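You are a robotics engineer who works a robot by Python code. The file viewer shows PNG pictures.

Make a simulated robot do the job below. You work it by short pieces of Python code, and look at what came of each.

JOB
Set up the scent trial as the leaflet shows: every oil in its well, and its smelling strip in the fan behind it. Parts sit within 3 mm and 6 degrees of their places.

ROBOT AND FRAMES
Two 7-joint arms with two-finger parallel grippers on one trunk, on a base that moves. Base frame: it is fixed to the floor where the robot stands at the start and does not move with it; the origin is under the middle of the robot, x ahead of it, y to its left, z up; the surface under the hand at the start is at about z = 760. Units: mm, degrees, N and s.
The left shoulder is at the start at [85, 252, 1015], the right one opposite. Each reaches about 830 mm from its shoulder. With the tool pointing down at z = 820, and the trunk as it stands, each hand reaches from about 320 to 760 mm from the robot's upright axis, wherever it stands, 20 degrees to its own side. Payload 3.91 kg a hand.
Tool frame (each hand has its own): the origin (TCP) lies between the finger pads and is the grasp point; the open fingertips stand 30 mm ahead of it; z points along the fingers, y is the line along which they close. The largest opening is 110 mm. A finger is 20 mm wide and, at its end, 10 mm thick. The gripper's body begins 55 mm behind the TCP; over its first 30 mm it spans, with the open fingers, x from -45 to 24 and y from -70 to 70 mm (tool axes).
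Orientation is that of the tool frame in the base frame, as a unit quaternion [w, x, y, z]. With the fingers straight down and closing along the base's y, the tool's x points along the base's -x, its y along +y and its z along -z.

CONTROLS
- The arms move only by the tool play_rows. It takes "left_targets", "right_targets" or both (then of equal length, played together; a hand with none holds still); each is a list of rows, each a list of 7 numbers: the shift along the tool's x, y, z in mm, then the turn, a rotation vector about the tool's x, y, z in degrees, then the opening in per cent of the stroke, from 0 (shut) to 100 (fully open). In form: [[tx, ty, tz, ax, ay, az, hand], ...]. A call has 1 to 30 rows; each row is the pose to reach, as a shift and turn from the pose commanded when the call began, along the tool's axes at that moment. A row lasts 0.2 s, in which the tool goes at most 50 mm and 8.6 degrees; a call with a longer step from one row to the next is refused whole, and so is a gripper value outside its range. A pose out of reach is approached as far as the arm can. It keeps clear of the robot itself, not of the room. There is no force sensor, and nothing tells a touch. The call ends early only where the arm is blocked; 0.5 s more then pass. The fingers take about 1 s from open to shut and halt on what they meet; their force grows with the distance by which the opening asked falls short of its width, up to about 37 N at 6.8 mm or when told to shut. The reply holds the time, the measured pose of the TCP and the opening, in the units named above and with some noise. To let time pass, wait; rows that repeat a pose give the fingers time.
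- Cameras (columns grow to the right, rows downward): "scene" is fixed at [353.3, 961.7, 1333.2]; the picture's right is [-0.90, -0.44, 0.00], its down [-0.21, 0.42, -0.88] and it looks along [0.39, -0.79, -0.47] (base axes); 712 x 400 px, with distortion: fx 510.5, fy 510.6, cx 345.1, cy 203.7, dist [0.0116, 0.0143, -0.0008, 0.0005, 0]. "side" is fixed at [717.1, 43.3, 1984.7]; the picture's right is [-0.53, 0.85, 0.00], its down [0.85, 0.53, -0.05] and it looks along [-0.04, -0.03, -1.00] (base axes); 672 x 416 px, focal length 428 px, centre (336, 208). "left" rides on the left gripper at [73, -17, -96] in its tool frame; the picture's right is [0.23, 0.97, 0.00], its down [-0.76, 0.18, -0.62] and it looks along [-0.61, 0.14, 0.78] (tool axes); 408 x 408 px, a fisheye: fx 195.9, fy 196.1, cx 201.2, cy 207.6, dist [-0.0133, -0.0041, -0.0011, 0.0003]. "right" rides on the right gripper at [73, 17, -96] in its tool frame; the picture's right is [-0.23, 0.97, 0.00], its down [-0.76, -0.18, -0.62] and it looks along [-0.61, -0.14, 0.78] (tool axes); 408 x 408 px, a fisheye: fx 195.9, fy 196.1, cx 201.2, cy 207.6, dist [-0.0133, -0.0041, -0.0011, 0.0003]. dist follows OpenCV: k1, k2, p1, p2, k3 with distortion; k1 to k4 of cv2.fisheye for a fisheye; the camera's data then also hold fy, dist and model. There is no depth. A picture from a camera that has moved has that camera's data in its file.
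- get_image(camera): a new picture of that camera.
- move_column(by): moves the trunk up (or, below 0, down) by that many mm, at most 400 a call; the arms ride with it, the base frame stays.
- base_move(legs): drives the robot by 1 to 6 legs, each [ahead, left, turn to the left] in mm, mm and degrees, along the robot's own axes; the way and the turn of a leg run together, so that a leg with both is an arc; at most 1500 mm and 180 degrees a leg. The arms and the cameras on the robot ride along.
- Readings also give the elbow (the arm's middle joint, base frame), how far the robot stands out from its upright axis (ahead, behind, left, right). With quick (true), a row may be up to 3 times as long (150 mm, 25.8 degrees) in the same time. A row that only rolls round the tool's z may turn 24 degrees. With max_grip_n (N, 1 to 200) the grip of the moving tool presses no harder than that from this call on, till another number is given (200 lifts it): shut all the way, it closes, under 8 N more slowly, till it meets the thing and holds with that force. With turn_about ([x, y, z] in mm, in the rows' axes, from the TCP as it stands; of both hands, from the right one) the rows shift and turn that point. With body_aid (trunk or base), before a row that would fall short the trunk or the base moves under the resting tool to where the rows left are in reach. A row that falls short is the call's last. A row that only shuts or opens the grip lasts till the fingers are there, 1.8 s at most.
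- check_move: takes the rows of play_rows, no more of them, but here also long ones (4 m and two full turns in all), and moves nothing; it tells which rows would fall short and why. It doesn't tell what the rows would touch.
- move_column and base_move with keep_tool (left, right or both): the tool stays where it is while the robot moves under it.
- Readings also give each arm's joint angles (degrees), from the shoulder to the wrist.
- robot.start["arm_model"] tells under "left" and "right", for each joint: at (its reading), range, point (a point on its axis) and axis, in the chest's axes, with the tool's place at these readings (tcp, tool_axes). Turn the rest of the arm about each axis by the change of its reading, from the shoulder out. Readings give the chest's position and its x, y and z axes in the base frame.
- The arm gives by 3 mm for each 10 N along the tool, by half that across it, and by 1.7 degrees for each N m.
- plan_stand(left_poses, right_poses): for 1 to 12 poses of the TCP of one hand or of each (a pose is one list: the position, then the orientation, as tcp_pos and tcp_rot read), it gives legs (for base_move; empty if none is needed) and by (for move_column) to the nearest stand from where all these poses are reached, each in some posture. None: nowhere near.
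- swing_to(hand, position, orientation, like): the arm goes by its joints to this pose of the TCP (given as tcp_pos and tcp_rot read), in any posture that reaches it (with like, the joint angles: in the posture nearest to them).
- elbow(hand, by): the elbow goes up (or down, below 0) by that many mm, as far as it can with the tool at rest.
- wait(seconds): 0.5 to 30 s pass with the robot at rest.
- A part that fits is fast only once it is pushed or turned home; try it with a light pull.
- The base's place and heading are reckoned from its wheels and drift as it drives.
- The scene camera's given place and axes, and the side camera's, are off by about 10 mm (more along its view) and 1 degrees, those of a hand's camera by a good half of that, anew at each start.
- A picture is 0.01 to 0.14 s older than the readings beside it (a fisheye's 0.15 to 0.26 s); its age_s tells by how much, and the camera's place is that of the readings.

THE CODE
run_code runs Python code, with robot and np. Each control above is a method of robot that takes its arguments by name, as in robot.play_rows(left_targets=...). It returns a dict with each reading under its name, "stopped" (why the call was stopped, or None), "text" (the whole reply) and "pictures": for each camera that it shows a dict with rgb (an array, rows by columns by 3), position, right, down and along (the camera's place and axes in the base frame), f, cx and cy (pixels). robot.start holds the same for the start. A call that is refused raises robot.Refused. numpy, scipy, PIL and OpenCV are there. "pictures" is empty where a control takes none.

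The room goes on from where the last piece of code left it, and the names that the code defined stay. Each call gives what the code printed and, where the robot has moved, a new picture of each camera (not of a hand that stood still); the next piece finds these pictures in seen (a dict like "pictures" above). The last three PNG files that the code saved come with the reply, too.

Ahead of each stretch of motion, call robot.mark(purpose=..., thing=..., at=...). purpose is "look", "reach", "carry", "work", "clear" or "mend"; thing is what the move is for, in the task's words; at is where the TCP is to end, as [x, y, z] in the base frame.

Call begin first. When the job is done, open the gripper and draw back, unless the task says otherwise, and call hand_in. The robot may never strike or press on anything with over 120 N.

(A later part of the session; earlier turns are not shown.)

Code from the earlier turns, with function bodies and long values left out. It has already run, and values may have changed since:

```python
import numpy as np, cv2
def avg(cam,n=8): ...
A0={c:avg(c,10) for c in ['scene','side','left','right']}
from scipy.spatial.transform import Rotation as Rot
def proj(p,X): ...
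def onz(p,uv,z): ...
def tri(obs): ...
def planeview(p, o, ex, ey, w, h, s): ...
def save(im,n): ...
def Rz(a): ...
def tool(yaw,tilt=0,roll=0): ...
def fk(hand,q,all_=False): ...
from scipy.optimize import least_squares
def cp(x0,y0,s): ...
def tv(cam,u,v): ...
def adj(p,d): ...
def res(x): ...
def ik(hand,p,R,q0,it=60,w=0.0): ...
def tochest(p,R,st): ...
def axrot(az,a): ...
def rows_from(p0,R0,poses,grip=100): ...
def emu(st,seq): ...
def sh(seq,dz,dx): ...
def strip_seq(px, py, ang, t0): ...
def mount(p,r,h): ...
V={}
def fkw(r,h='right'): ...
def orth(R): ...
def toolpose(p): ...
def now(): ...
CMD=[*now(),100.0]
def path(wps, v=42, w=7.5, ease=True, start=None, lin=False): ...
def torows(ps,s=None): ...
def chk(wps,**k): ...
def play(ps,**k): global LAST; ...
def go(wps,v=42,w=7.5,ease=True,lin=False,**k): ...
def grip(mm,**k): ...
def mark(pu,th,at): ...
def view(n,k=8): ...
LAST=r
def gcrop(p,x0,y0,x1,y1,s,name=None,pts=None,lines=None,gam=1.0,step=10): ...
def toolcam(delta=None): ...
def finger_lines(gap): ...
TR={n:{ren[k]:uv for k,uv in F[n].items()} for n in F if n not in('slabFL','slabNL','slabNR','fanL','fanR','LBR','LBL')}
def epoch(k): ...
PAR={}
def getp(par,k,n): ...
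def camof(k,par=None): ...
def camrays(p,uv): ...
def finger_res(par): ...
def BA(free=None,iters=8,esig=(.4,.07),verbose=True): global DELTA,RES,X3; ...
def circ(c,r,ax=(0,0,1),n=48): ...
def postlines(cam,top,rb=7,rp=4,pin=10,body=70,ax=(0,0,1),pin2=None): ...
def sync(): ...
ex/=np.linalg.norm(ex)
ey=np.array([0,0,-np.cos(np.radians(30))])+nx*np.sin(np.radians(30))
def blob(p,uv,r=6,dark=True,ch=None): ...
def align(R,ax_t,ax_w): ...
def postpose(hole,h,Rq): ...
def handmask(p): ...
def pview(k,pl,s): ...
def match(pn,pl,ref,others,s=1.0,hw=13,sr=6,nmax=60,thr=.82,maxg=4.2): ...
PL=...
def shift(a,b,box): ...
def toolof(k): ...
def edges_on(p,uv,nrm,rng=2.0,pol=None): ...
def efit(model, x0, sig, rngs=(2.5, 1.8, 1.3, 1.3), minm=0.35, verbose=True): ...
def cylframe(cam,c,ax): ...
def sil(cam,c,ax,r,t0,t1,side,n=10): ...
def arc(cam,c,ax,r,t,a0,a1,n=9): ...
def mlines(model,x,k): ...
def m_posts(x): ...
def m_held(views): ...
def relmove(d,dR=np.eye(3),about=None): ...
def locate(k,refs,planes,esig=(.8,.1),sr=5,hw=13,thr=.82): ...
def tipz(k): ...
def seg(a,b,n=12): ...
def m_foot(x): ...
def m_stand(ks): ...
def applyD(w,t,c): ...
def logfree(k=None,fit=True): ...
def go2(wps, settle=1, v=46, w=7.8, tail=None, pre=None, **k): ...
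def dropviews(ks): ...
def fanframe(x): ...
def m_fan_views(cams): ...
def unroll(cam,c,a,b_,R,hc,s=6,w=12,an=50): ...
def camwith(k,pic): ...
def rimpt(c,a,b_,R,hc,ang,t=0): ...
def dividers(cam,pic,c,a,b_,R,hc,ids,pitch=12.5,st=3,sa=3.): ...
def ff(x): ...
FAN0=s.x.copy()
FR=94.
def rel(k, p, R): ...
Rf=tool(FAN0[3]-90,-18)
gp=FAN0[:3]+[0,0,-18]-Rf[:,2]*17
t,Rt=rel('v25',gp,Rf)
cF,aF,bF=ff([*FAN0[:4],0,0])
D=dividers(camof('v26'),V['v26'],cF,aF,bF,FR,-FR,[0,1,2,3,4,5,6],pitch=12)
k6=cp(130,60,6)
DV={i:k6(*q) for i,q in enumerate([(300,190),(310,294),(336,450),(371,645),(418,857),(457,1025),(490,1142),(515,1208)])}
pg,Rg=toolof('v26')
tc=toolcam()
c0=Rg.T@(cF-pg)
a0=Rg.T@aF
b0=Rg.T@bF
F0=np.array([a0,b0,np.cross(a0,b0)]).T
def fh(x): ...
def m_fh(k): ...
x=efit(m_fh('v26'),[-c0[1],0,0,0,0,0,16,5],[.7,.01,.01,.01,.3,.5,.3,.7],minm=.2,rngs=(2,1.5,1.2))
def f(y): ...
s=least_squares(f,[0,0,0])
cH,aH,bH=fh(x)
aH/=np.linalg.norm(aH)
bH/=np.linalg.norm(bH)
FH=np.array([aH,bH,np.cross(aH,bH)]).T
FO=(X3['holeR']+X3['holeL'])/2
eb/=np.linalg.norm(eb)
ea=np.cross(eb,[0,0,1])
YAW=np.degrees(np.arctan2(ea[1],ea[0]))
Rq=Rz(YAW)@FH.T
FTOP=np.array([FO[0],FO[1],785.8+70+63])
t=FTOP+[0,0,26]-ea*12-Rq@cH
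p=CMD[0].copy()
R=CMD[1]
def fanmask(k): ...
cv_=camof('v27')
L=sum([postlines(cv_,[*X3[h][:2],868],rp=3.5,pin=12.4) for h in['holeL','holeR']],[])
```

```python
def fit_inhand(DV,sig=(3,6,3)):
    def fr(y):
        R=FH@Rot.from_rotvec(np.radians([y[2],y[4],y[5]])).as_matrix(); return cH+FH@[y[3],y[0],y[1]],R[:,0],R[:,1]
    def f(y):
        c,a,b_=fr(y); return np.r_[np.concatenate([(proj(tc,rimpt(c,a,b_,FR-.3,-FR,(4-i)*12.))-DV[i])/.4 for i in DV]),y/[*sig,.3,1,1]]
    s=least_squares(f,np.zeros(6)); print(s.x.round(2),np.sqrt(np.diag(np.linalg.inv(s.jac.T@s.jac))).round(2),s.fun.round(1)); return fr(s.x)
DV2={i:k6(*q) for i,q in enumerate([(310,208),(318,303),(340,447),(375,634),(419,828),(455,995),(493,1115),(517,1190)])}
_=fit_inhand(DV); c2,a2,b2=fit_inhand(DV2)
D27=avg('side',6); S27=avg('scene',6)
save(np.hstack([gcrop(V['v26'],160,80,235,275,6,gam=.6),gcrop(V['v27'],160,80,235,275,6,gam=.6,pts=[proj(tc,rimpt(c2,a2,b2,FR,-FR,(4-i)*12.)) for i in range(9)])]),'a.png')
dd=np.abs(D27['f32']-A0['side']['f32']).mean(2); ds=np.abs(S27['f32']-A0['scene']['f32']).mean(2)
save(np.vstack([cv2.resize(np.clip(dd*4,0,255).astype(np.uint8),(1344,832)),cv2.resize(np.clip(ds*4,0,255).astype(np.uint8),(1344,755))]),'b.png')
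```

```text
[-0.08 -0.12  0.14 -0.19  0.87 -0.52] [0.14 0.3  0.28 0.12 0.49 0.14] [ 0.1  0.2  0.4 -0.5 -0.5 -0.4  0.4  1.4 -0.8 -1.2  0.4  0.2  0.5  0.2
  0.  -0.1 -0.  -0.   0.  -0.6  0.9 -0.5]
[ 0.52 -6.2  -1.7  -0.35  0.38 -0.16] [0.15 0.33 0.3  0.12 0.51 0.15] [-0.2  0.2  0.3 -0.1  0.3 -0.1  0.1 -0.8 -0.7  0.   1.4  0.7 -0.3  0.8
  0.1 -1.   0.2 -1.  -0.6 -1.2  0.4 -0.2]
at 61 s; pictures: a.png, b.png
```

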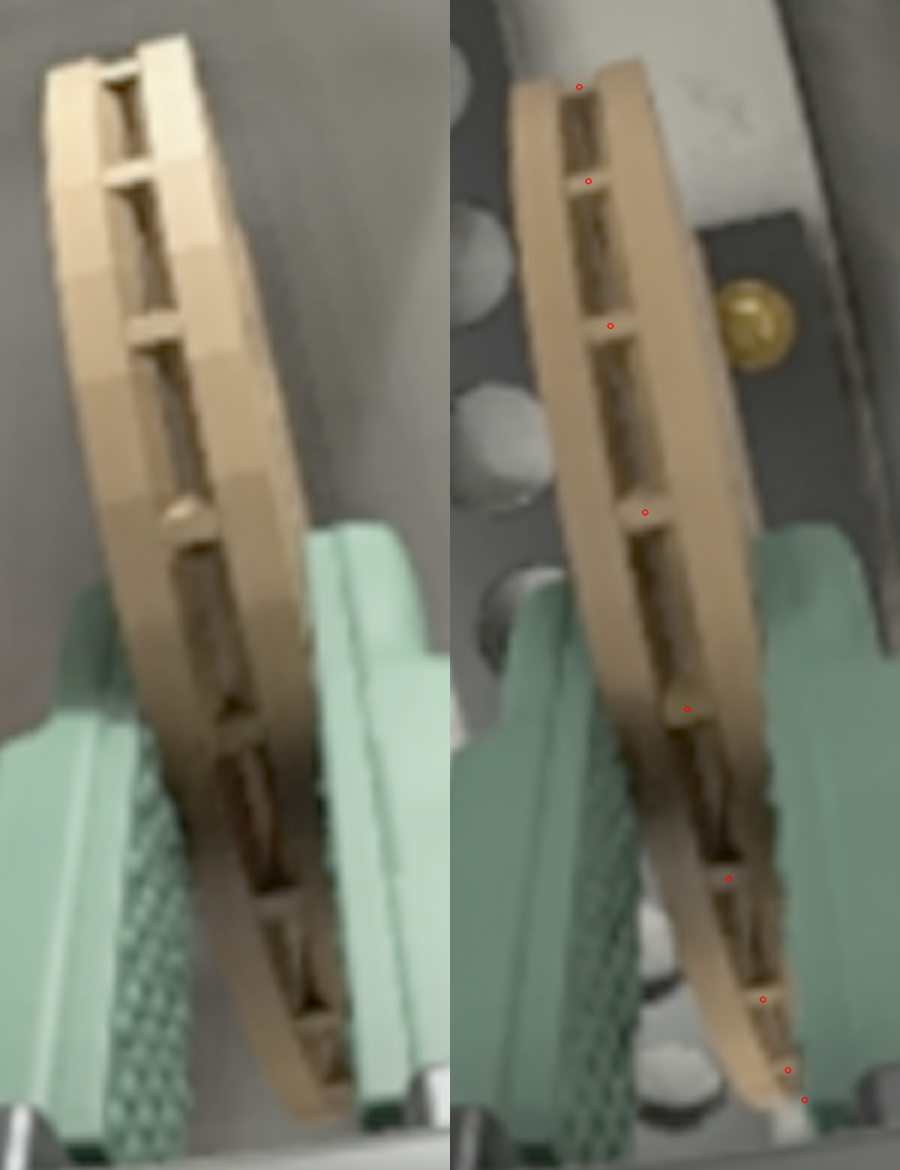

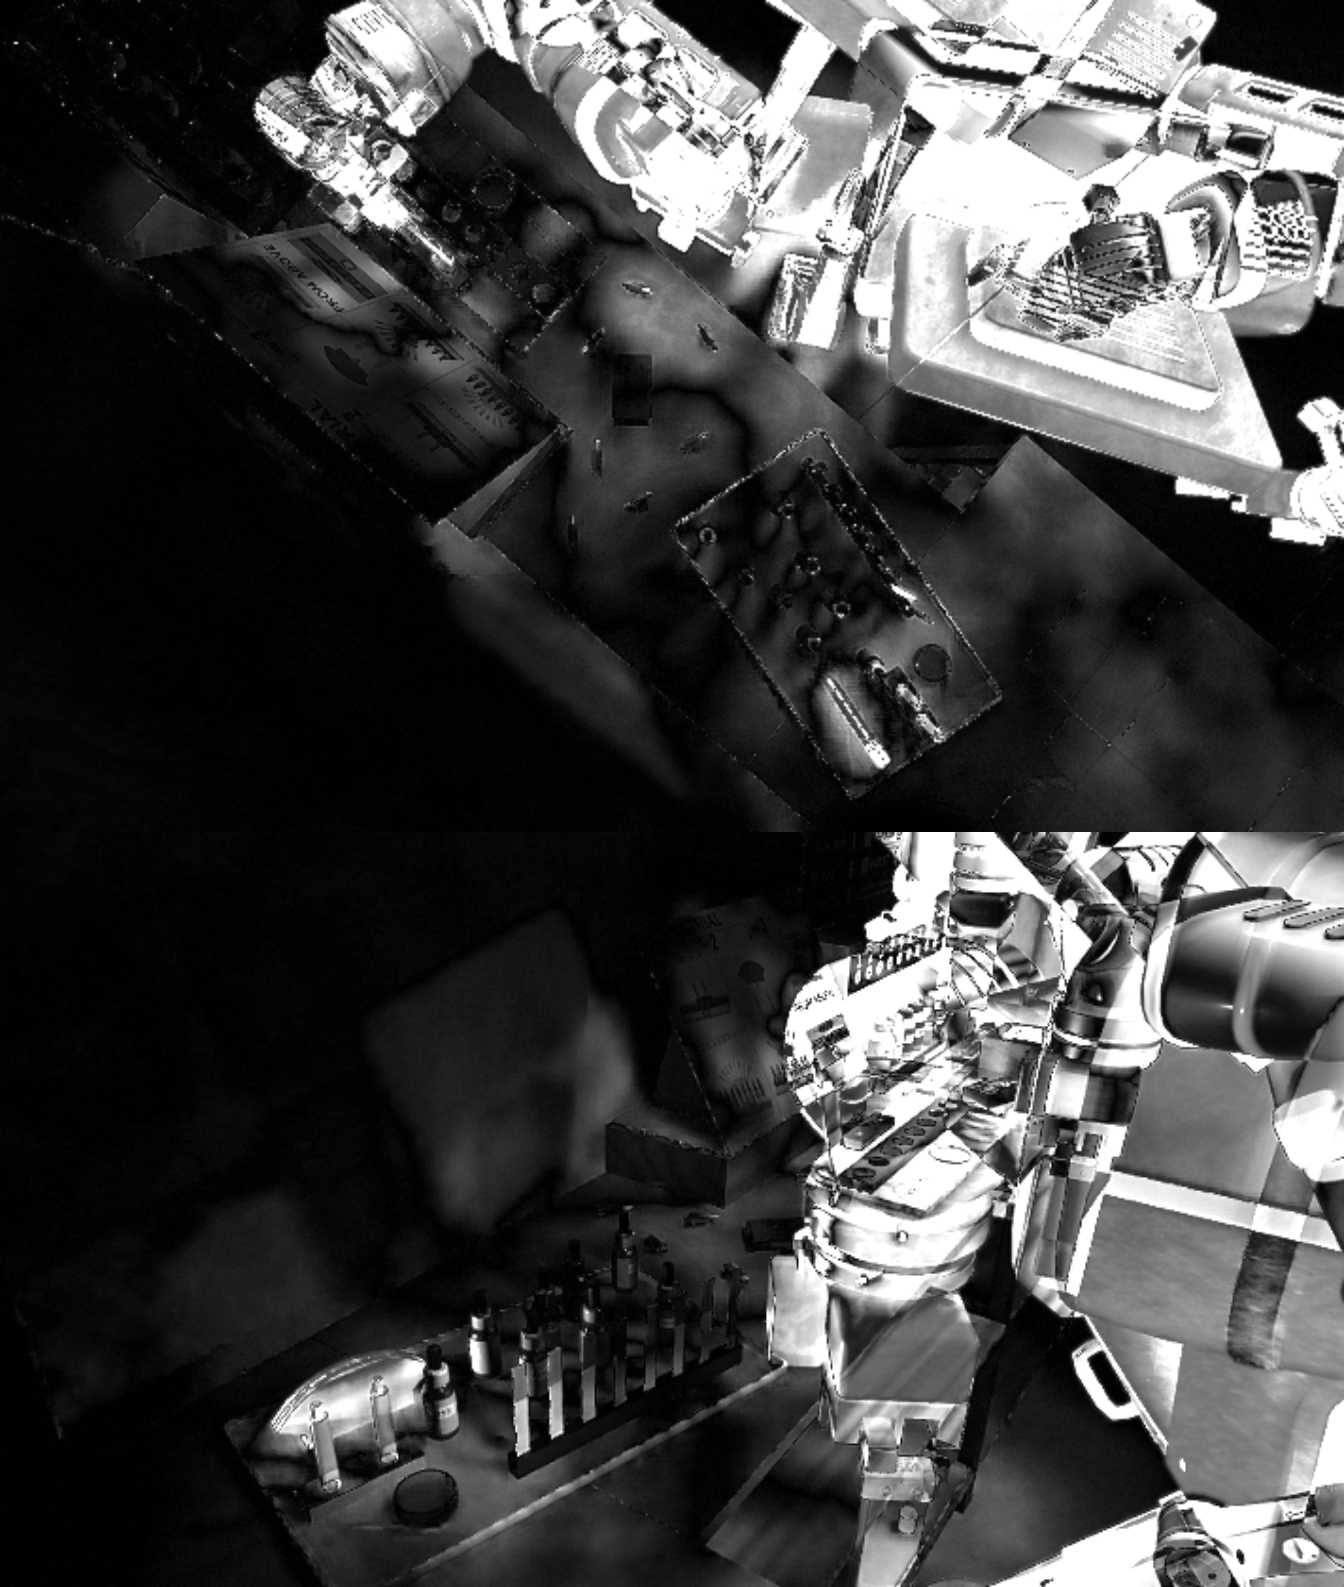

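```python
r=robot.wait(seconds=.5); LAST=r; print(r['t'],r['right_finger_gap'])
view('v28'); fanmask('v28')
for box in [(174,95,196,140),(196,220,214,250),(60,60,140,200)]: print(shift(V['v27'],V['v28'],box))
```

```text
61.1 15.2
[0. 0.]
[-0.    0.01]
[-0.01  0.12]
at 61 s; pictures: scene, side
```

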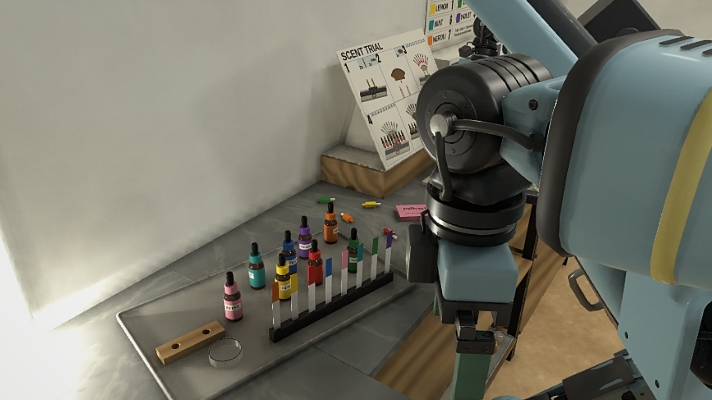

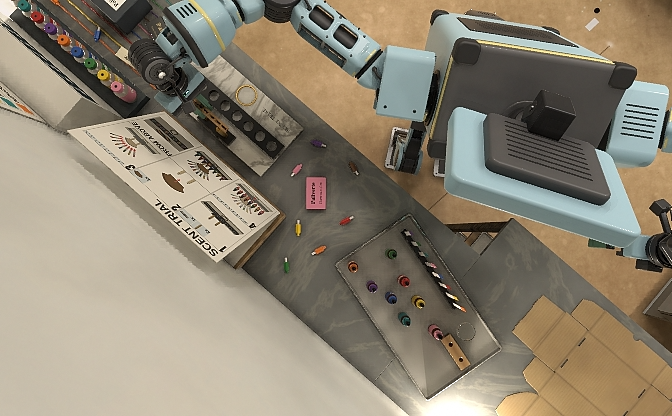

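```python
def outline(c,a,b_):
    Z=np.cross(a,b_); P=lambda s,z,t=8.2:c+b_*s+Z*z+a*t
    e=rimpt(c,a,b_,FR,-FR,50,8.2)
    return [proj(tc,seg(P(50,-63),P(-20,-63))),proj(tc,seg(P(50,-63),P(50,-50))),proj(tc,seg(e,P(50,-50))),proj(tc,seg(e,rimpt(c,a,b_,FR,-FR,50,-8.2)))]
c1,a1,b1=fit_inhand(DV)
save(np.hstack([gcrop(V['v26'],175,80,225,150,12,gam=.8),gcrop(V['v28'],175,80,225,150,12,gam=.6)]),'a.png')
save(np.hstack([gcrop(V['v26'],175,80,225,150,12,gam=.8,lines=outline(c1,a1,b1)),gcrop(V['v28'],175,80,225,150,12,gam=.6,lines=outline(c2,a2,b2))]),'b.png')
```

```text
[-0.08 -0.12  0.14 -0.19  0.87 -0.52] [0.14 0.3  0.28 0.12 0.49 0.14] [ 0.1  0.2  0.4 -0.5 -0.5 -0.4  0.4  1.4 -0.8 -1.2  0.4  0.2  0.5  0.2
  0.  -0.1 -0.  -0.   0.  -0.6  0.9 -0.5]
at 61 s; pictures: a.png, b.png
```

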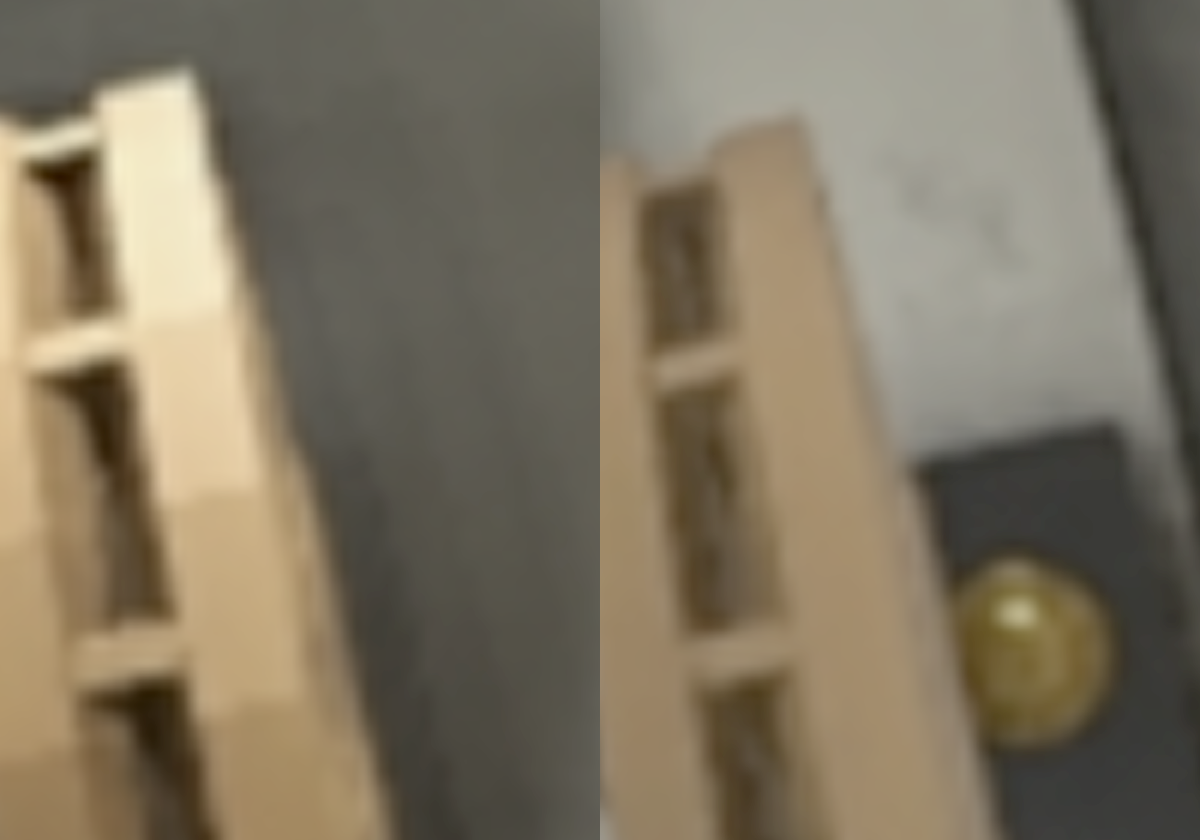

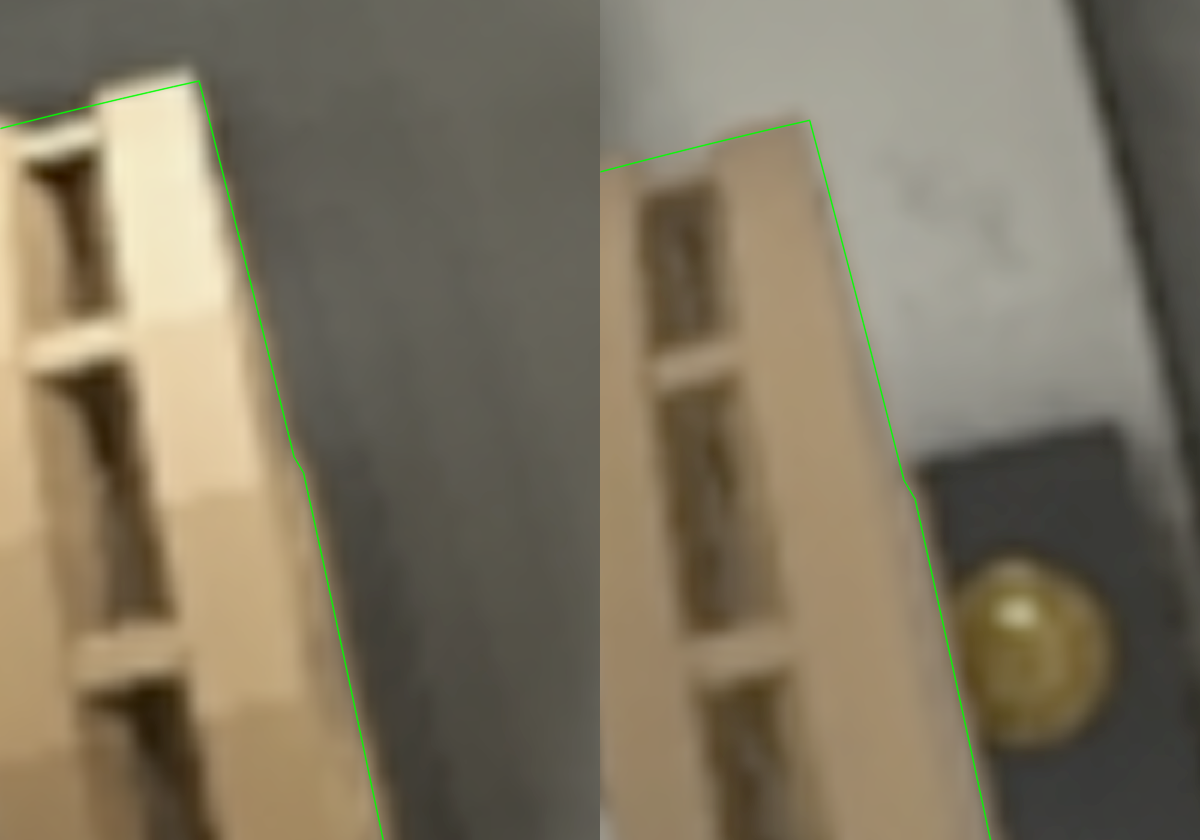

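```python
locate('v28',['v5','v21','v24','v13','v0','side'],['slab','leaf','tabM'],sr=6,thr=.78)
cv_=camof('v28')
m=lambda x:[('v28',cv_,np.array([[x[0],x[1],855.6]])+x[2]*np.array([ea*np.cos(q)+eb*np.sin(q) for q in np.radians(np.linspace(-125,125,30))]))]
xl=efit(m,[*(X3['holeL'][:2]+ea[:2]),6.8],[2,2,.3],minm=.2); print(X3['holeL'],(xl[:2]-X3['holeL'][:2])@np.array([ea[:2],eb[:2]]).T)
# fan in hand: relative change from the pick, applied to the pick pose
Fa=np.array([a1,b1,np.cross(a1,b1)]).T; Fb=np.array([a2,b2,np.cross(a2,b2)]).T
FH2=FH@Rot.from_rotvec(np.radians([-1.8,0.2,-.1])).as_matrix(); cH2=cH+FH@[-.15,.55,-6.15]
pt,Rt=toolof('v28'); Fw=Rt@FH2; bot=pt+Rt@cH2-63*Fw[:,2]
print('bottom',bot,'tilt',np.degrees(Rot.from_matrix(Rz(YAW)@Fw.T).as_rotvec()),'posts mid',FO)
```

```text
slab {'v5': 5, 'v21': 1, 'v24': 5, 'v0': 16, 'side': 12} leaf {'v5': 4, 'v21': 1, 'v24': 5, 'v13': 6, 'side': 13} tabM {'v0': 4, 'side': 2} 
v28 [-1.05 -0.5  -0.58 -0.05 -0.02 -0.12]
fit [ 652.31 -354.29    7.51] sd [0.19 0.12 0.13] rms px 0.41
[ 651.92895395 -354.1957638   786.41291401] [ 0.39313724 -0.02654599]
bottom [ 633.64002059 -388.69854368  875.34954312] tilt [ 1.73145688 -0.55229953  0.43288883] posts mid [ 645.7807791  -389.0666914   786.14190479]
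at 61 s; pictures: none, as the robot has not moved
```

```python
PM=np.array([FO[0]+.35,FO[1],868.2])
dR=Rz(YAW)@Fw.T; bc=CMD[0]+(bot-pt)
a=relmove(PM+[0,0,3]-bot,dR,about=bc)
mark('carry','fan',a[0])
ps=path([(a[0]+[-2,0,2.5],a[1]),a],v=6,ease=False); play(ps+[ps[-1]]*2)
def fanview(k,refs):
    view(k); fanmask(k); locate(k,refs,['slab','leaf','tabM'],sr=5)
    pt,Rt=toolof(k); Fw=Rt@FH2; bot=pt+Rt@cH2-63*Fw[:,2]
    print('bottom-pins',((bot-PM)@Rz(YAW)).round(2),'tilt',np.degrees(Rot.from_matrix(Rz(YAW)@Fw.T).as_rotvec()).round(2),'slip',[shift(V['v28'],V[k],b) for b in [(176,98,192,140),(198,222,212,250)]])
    return pt,Fw,bot
pt,Fw,bot=fanview('v29',['v28','v27','v0','side','v24'])
```

```text
t 62.2 tcp [ 643.9 -395.5  938.4] err [-1.01 -0.2   0.46] rot [-0.21  0.22 -0.19] gap 15.2 q [104.4, 122.2, -68.7, 76.0, -60.9, 99.5, -98.9] chest [265.3, 234.4, 1027.1]
slab {'v28': 24, 'v27': 23, 'v0': 16, 'side': 8, 'v24': 3} leaf {'v28': 20, 'v27': 19, 'side': 11, 'v24': 8} tabM {'v28': 12, 'v27': 12, 'v0': 2, 'side': 1} 
v29 [ 0.24 -0.21 -0.02 -0.05 -0.07 -0.08]
bottom-pins [-0.81 -0.55  3.8 ] tilt [ 0.26 -0.12 -0.07] slip [array([0.01, 0.  ]), array([0.12, 0.01])]
at 62 s; pictures: scene, right, side
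```

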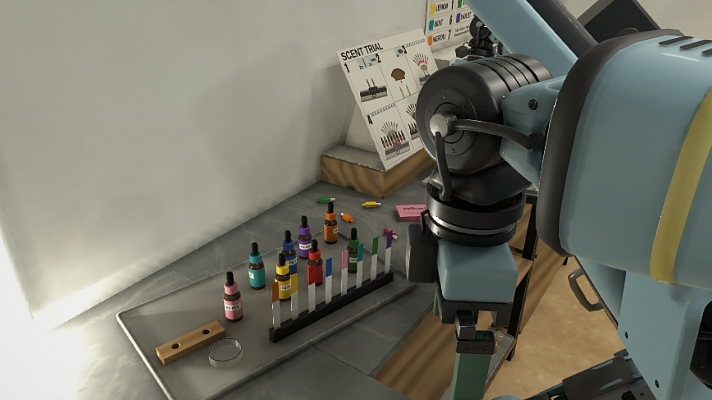

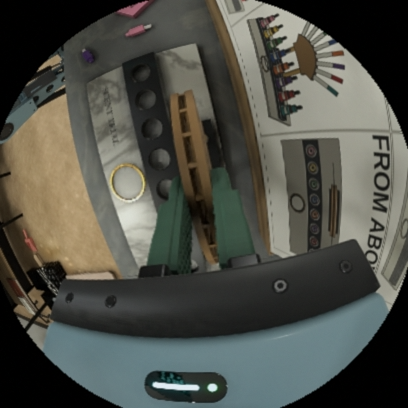

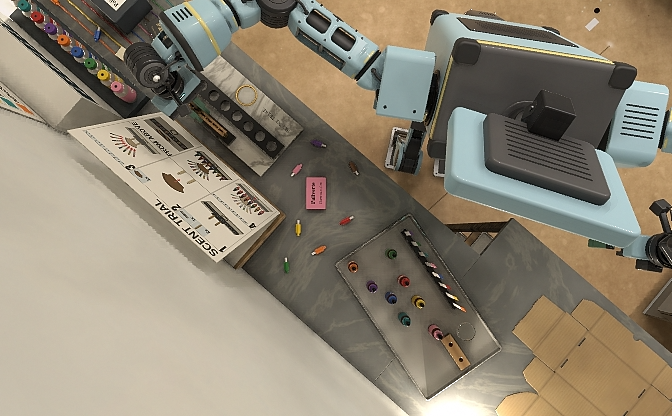

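```python
g=CMD[2]; p=CMD[0]+ea*.8+eb*.5; R=CMD[1]; SEAT=p+[0,0,-3.8-12.4]
mark('carry','fan',SEAT)
play([(p+[0,0,-z],R,g) for z in(1.5,3.5,5.5,7.5,9,9,9)])
pt,Fw,bot=fanview('v30',['v29','v28'])
```

```text
t 63.7 tcp [ 644.9 -396.   930.8] err [-0.88 -0.99  1.87] rot [-0.31  0.1  -0.07] gap 15.2 q [104.8, 122.3, -70.2, 76.7, -60.9, 98.1, -99.0] chest [265.3, 234.3, 1027.1]
slab {'v29': 29, 'v28': 27} leaf {'v29': 18, 'v28': 19} tabM {'v29': 12, 'v28': 11} 
v30 [ 0.43  0.77 -1.11 -0.12 -0.08 -0.17]
bottom-pins [ 0.44 -0.08 -4.86] tilt [ 0.43  0.01 -0.09] slip [array([0.02, 0.02]), array([-0.05, -0.15])]
at 64 s; pictures: scene, right, side
```

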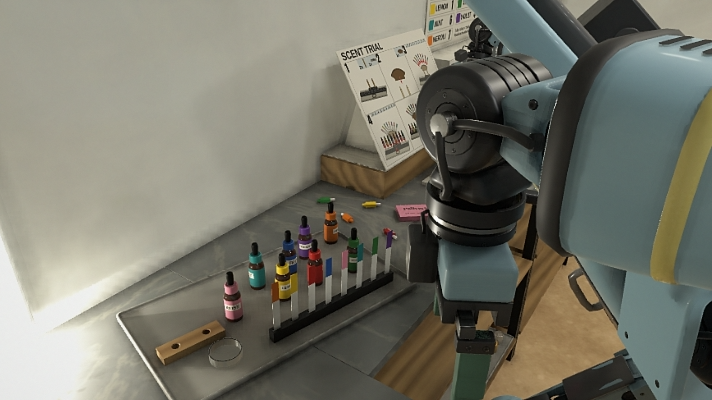

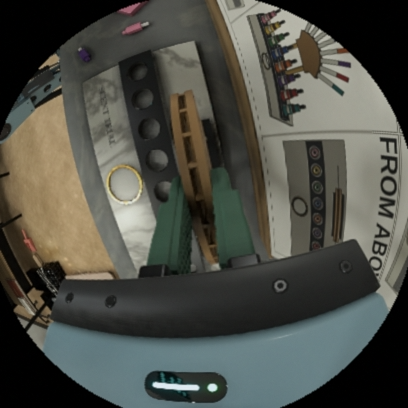

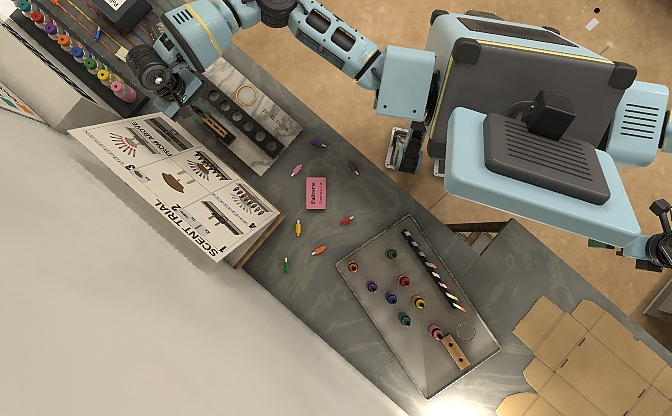

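```python
g=CMD[2]; R=CMD[1]
mark('work','fan',SEAT)
play([(SEAT+[0,0,z],R,g) for z in(4.5,1.5,-1.5,-4,-6,-6)])
pt,Fw,bot=fanview('v31',['v29','v30'])
```

```text
t 65.0 tcp [ 645.9 -395.8  922.1] err [ 0.15 -0.87  6.4 ] rot [-0.38 -0.17 -0.27] gap 15.2 q [105.1, 122.3, -71.8, 76.9, -60.8, 96.7, -99.5] chest [263.9, 236.1, 1028.2]
slab {'v29': 36, 'v30': 38} leaf {'v29': 16, 'v30': 16} tabM {'v29': 13, 'v30': 13} 
v31 [-0.88  0.46  0.38  0.01 -0.01  0.01]
bottom-pins [  0.36  -0.02 -12.07] tilt [ 0.37  0.21 -0.07] slip [array([0.05, 0.04]), array([0.27, 0.04])]
at 65 s; pictures: scene, right, side
```

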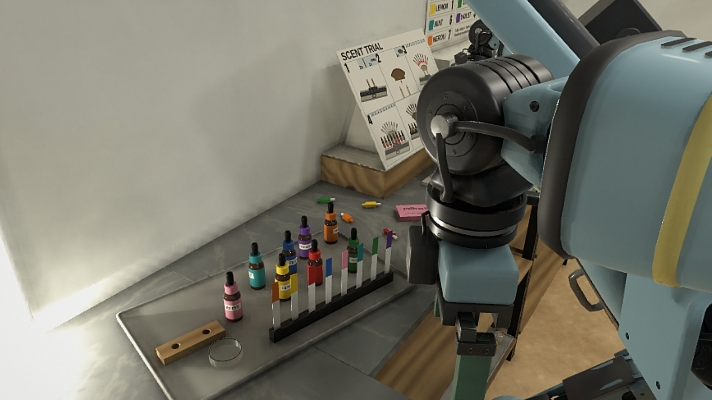

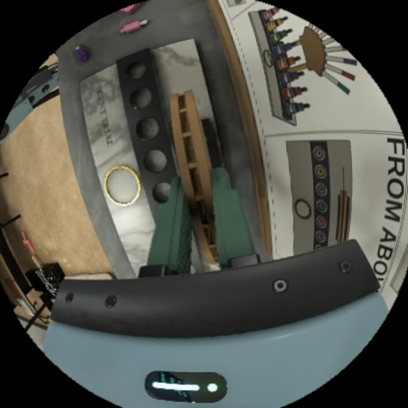

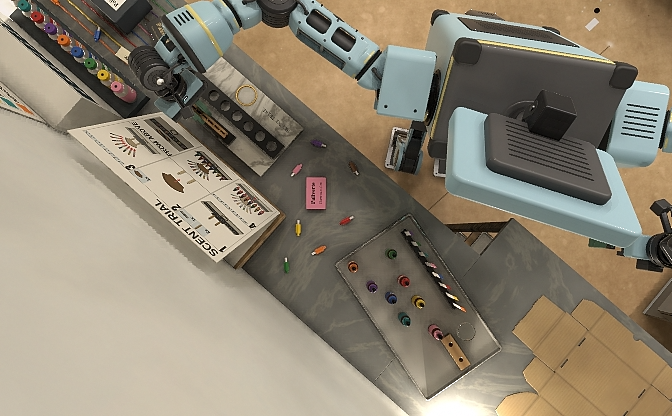

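```python
g=CMD[2]; R=CMD[1]
mark('clear','fan',SEAT+[0,0,60])
st=[SEAT+[0,0,2],R,34/1.1]
play([(SEAT+[0,0,-2.5],R,g),(SEAT+[0,0,-.5],R,g),(SEAT+[0,0,-.5],R,28/1.1),tuple(st)]+path([(SEAT+[0,0,60],R,30)],v=22,start=st))
view('v32'); logfree()
def fanmask_w(k,c=None):
    m=handmask(V[k]); c=FTOP if c is None else c
    P=np.array([rimpt(c,ea,eb,r,-FR,q,t_) for q in np.linspace(-53,53,15) for t_ in(-10,10) for r in(FR+2,FR-35)]+[c+ea*t_+eb*s-[0,0,z] for t_ in(-10,10) for s in(-52,52) for z in(64,135)])
    cv2.fillConvexPoly(m,cv2.convexHull(proj(camof(k),P).astype(np.int32)),0)
FTOP=np.array([*PM[:2],856.1+63]); fanmask_w('v32')
locate('v32',['v28','v29','v30','v0','side'],['slab','leaf','tabM'])
gcrop(V['v32'],140,70,260,250,7,'a.png',gam=.7,pts=[proj(camof('v32'),rimpt(FTOP,ea,eb,FR,-FR,(4-i)*12.)) for i in range(9)])
S32=avg('scene',10)
gcrop(S32,260,220,405,350,9,'b.png',gam=.8)
gcrop(A0['left'],125,195,245,275,10,'c.png',gam=.8)
```

```text
t 67.3 tcp [ 644.3 -395.3  981.6] err [-1.5  -0.31 -0.12] rot [-0.03  0.29 -0.15] gap 30.5 q [94.8, 123.1, -60.1, 72.2, -56.1, 102.4, -99.8] chest [265.6, 236.3, 1026.7]
chain fix [ 0.    0.02 -0.02] [-0.3 -0.  -0. ] left [-1.2 -0.3 -0.1]
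slab {'v28': 27, 'v29': 30, 'v30': 29, 'v0': 18, 'side': 11} leaf {'v28': 20, 'v29': 21, 'v30': 16, 'v0': 6, 'side': 19} tabM {'v28': 10, 'v29': 11, 'v30': 9, 'v0': 4, 'side': 3} 
v32 [ 0.69 -0.36 -0.8  -0.05 -0.05 -0.1 ]
at 67 s; pictures: scene, right, side, a.png, b.png, c.png
```

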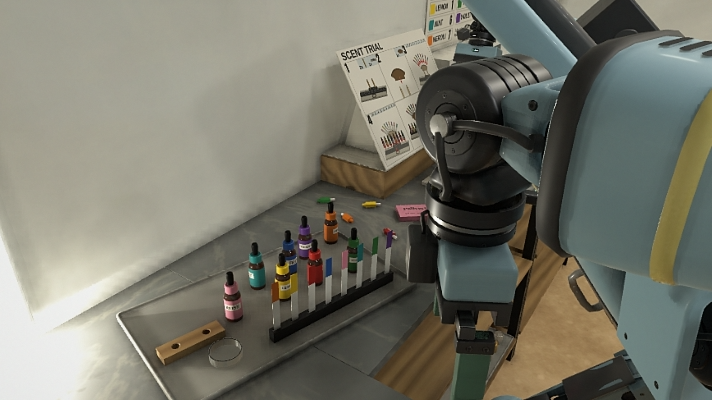

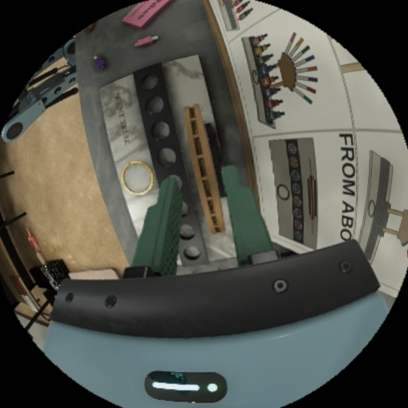

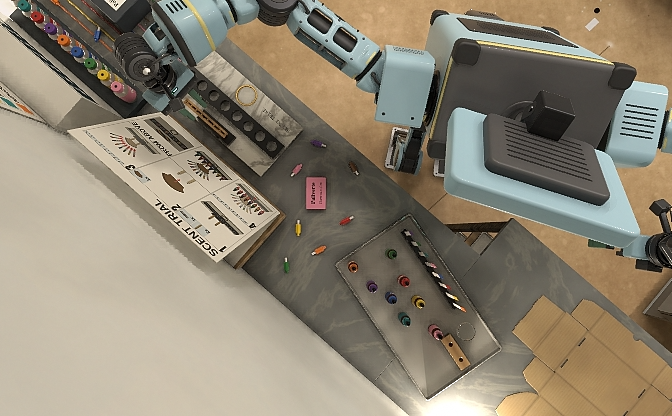

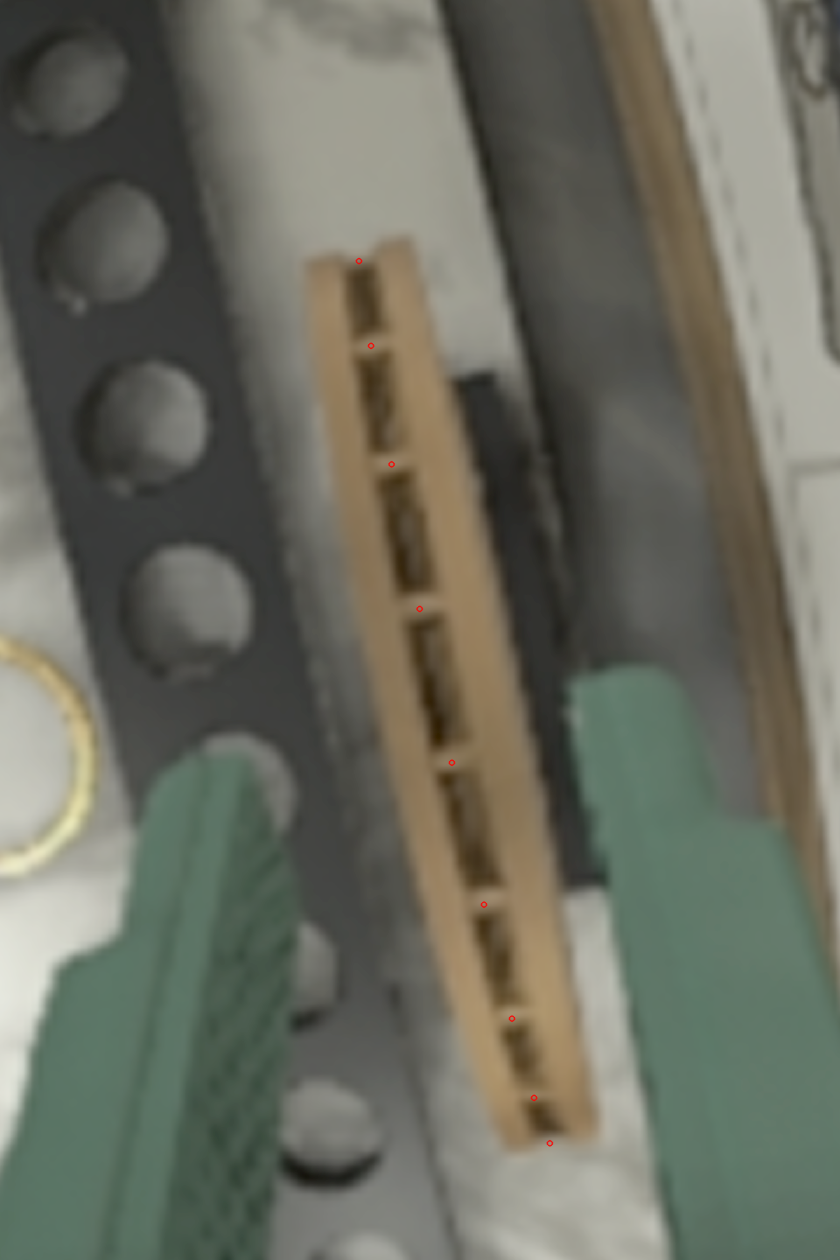

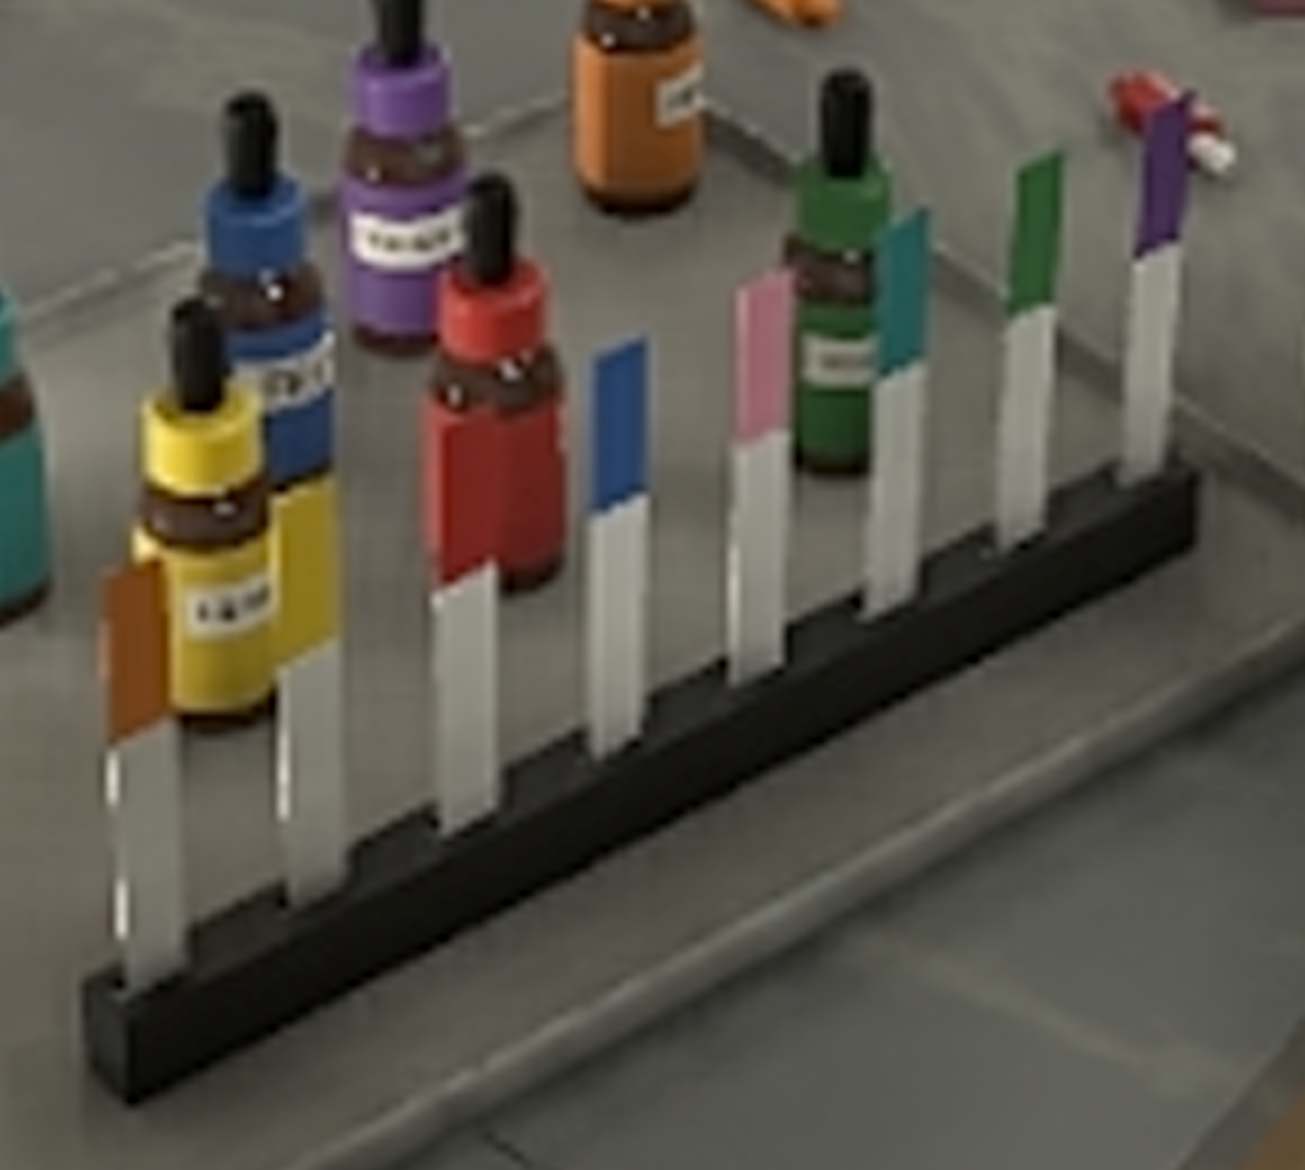

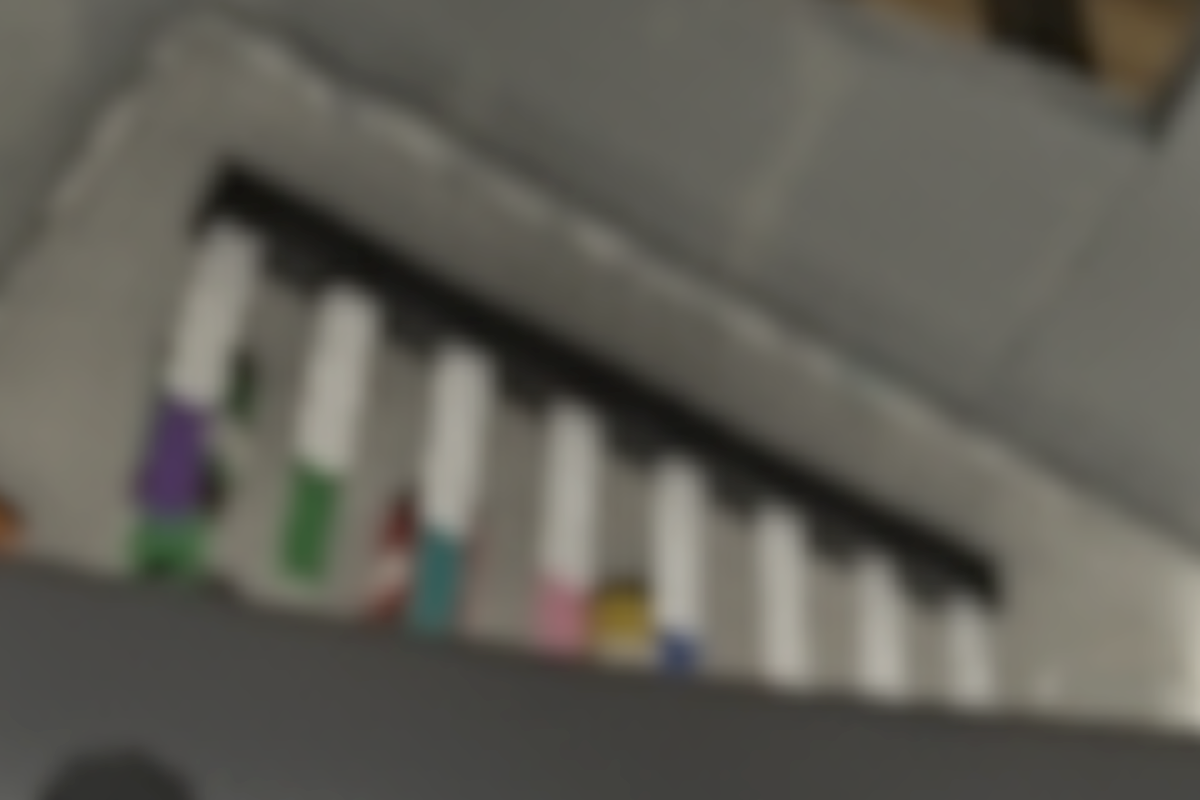

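```python
SN=['orange','yellow','red','blue','pink','teal','green','violet']
SLOT=dict(zip(['pink','yellow','green','blue','orange','violet','red','teal'],[42,30,18,6,-6,-18,-30,-42]))
q9=cp(260,220,9); q55=cp(80,40,5.5); q10=cp(125,195,10)
mid_s=[(140,731),(307,653),(465,578),(618,505),(760,437),(900,368),(1032,312),(1157,252)]
top_s=[(133,565),(302,489),None,(620,345),(765,277),(905,217),(1040,160),(1168,102)]
bot_s=[(155,980),(318,893),(470,820),(616,748),(757,674),(890,606),(1022,539),(1144,475)]
mid_v=[(946,612),(874,557),(795,503),(706,447),(608,385),(510,327),(412,271),(317,221)]
top_v=[(990,662),(905,598),(815,533),(714,470),(608,409),(502,342),(395,283),(290,226)]
SM={}
for i,n in enumerate(SN):
    X,e=tri([(camof('scene'),q9(*mid_s[i])),(camof('v1'),q55(*mid_v[i]))]); SM[n]=X
    T=tri([(camof('scene'),q9(*top_s[i])),(camof('v1'),q55(*top_v[i]))])[0] if top_s[i] else None
    print(n,X.round(1),e[0],None if T is None else T.round(1),onz(camof('scene'),np.array(q9(*bot_s[i])),787).round(1))
M=np.array(list(SM.values())); d=np.polyfit(np.arange(8),M,1); print(d,np.degrees(np.arctan2(-d[0,1],-d[0,0]))-90,np.linalg.norm(d[0]))
# leaflet: side view of the finished fan
cv_=camof('v32'); save(planeview(cv_,X3['LTL']+ey*160+ex*150,ex,ey,270,130,5.2),'a.png')
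```

```text
orange [722.9 440.5 837. ] [0.48 0.22] [720.5 444.6 875.9] [721.3 445.  787. ]
yellow [708.1 410.8 838.3] [0.22 0.09] [706.6 413.1 875.1] [707.5 412.9 787. ]
red [694.1 381.2 839.4] [-0.25 -0.09] None [692.9 383.5 787. ]
blue [680.2 350.3 839.9] [-0.65 -0.19] [678.7 350.8 875.2] [678.5 353.5 787. ]
pink [666.3 318.3 838.8] [-0.19 -0.04] [665.5 319.6 875.2] [664.6 322.1 787. ]
teal [651.7 286.9 839.5] [-0.13 -0.02] [650.8 289.1 874.8] [650.6 291.5 787. ]
green [637.3 255.5 837.7] [0.11 0.01] [636.6 258.4 874.2] [636.1 260.  787. ]
violet [622.9 224.8 838. ] [ 0.32 -0.01] [621.8 227.9 874.6] [622.4 229.  787. ]
[[-1.42262130e+01 -3.09674146e+01  4.16207129e-02]
 [ 7.22718054e+02  4.41922835e+02  8.38426582e+02]] -24.673718122524065 34.07884440799
at 67 s; pictures: a.png
```

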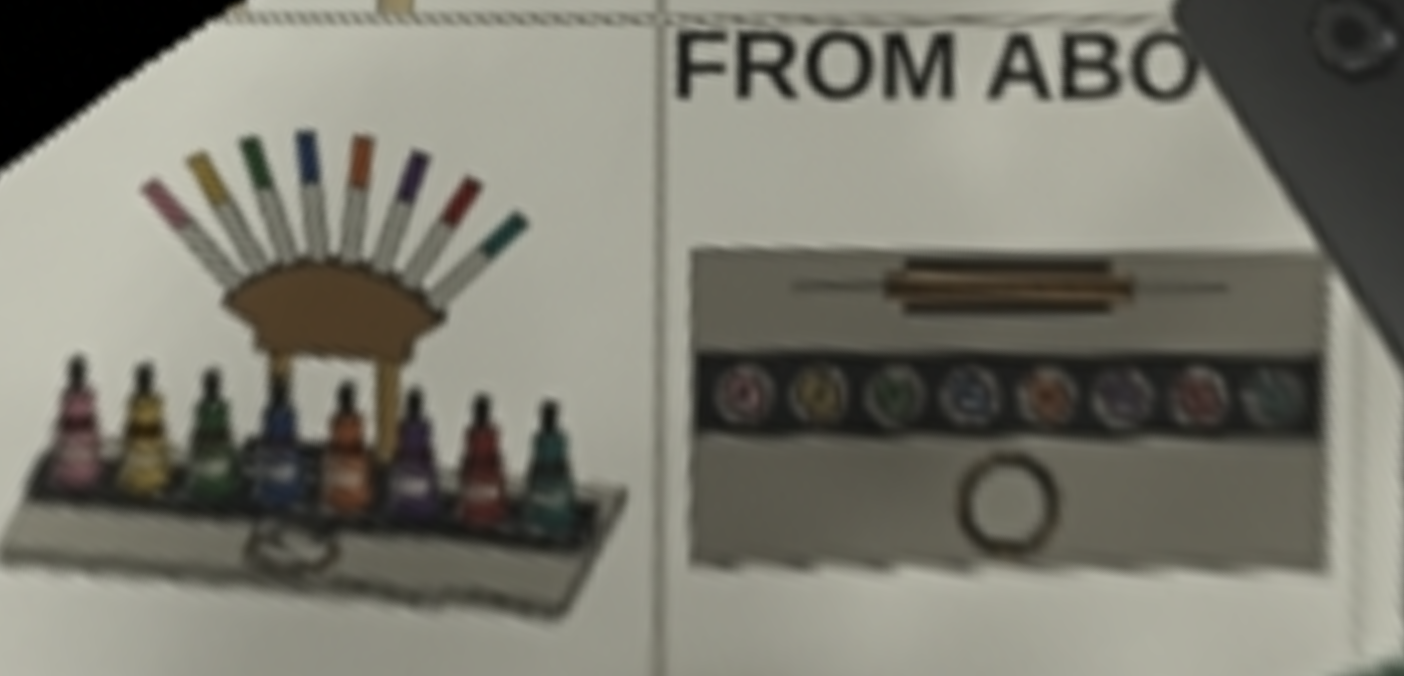

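```python
pb,Rb=now()
mark('reach','teal strip',pb+[0,0,160])
r=robot.move_column(by=160); LAST=r; print(r['text'])
pa,Ra=now(); print(pa-pb,np.degrees(Rot.from_matrix(Ra@Rb.T).as_rotvec()))
```

```text
t: 69.7
left_tcp_pos: [417.9, 619.2, 1198.7]
left_tcp_rot: [0.0, -0.195, 0.981, 0.0]
left_finger_gap: 110.1
left_joint angles: [14.4, 132.5, 30.5, 119.9, 135.0, -83.0, 42.1]
left_elbow: [121.5, 701.1, 1404.4]
right_tcp_pos: [645.7, -395.4, 1141.3]
right_tcp_rot: [-0.11, 0.753, 0.635, 0.133]
right_finger_gap: 30.5
right_joint angles: [71.9, 122.1, -56.7, 70.8, -50.1, 97.7, -100.3]
right_elbow: [361.0, -318.1, 1288.9]
trunk travel left (down, up): [-435.0, 79.0]
robot x, y, heading: [205.2, 206.1, 22.4]
stands out: [409.0, 280.0, 568.0, 842.0]
chest position: [234.7, 222.3, 1182.3]
chest axes: [[0.8527, 0.3503, -0.3875], [-0.38, 0.925, 0.0], [0.3584, 0.1473, 0.9219]]
[2.23833500e+00 1.54757213e-01 1.60133039e+02] [ 0.17159468 -0.17687411 -0.02809573]
at 70 s; pictures: scene, right, left, side
```

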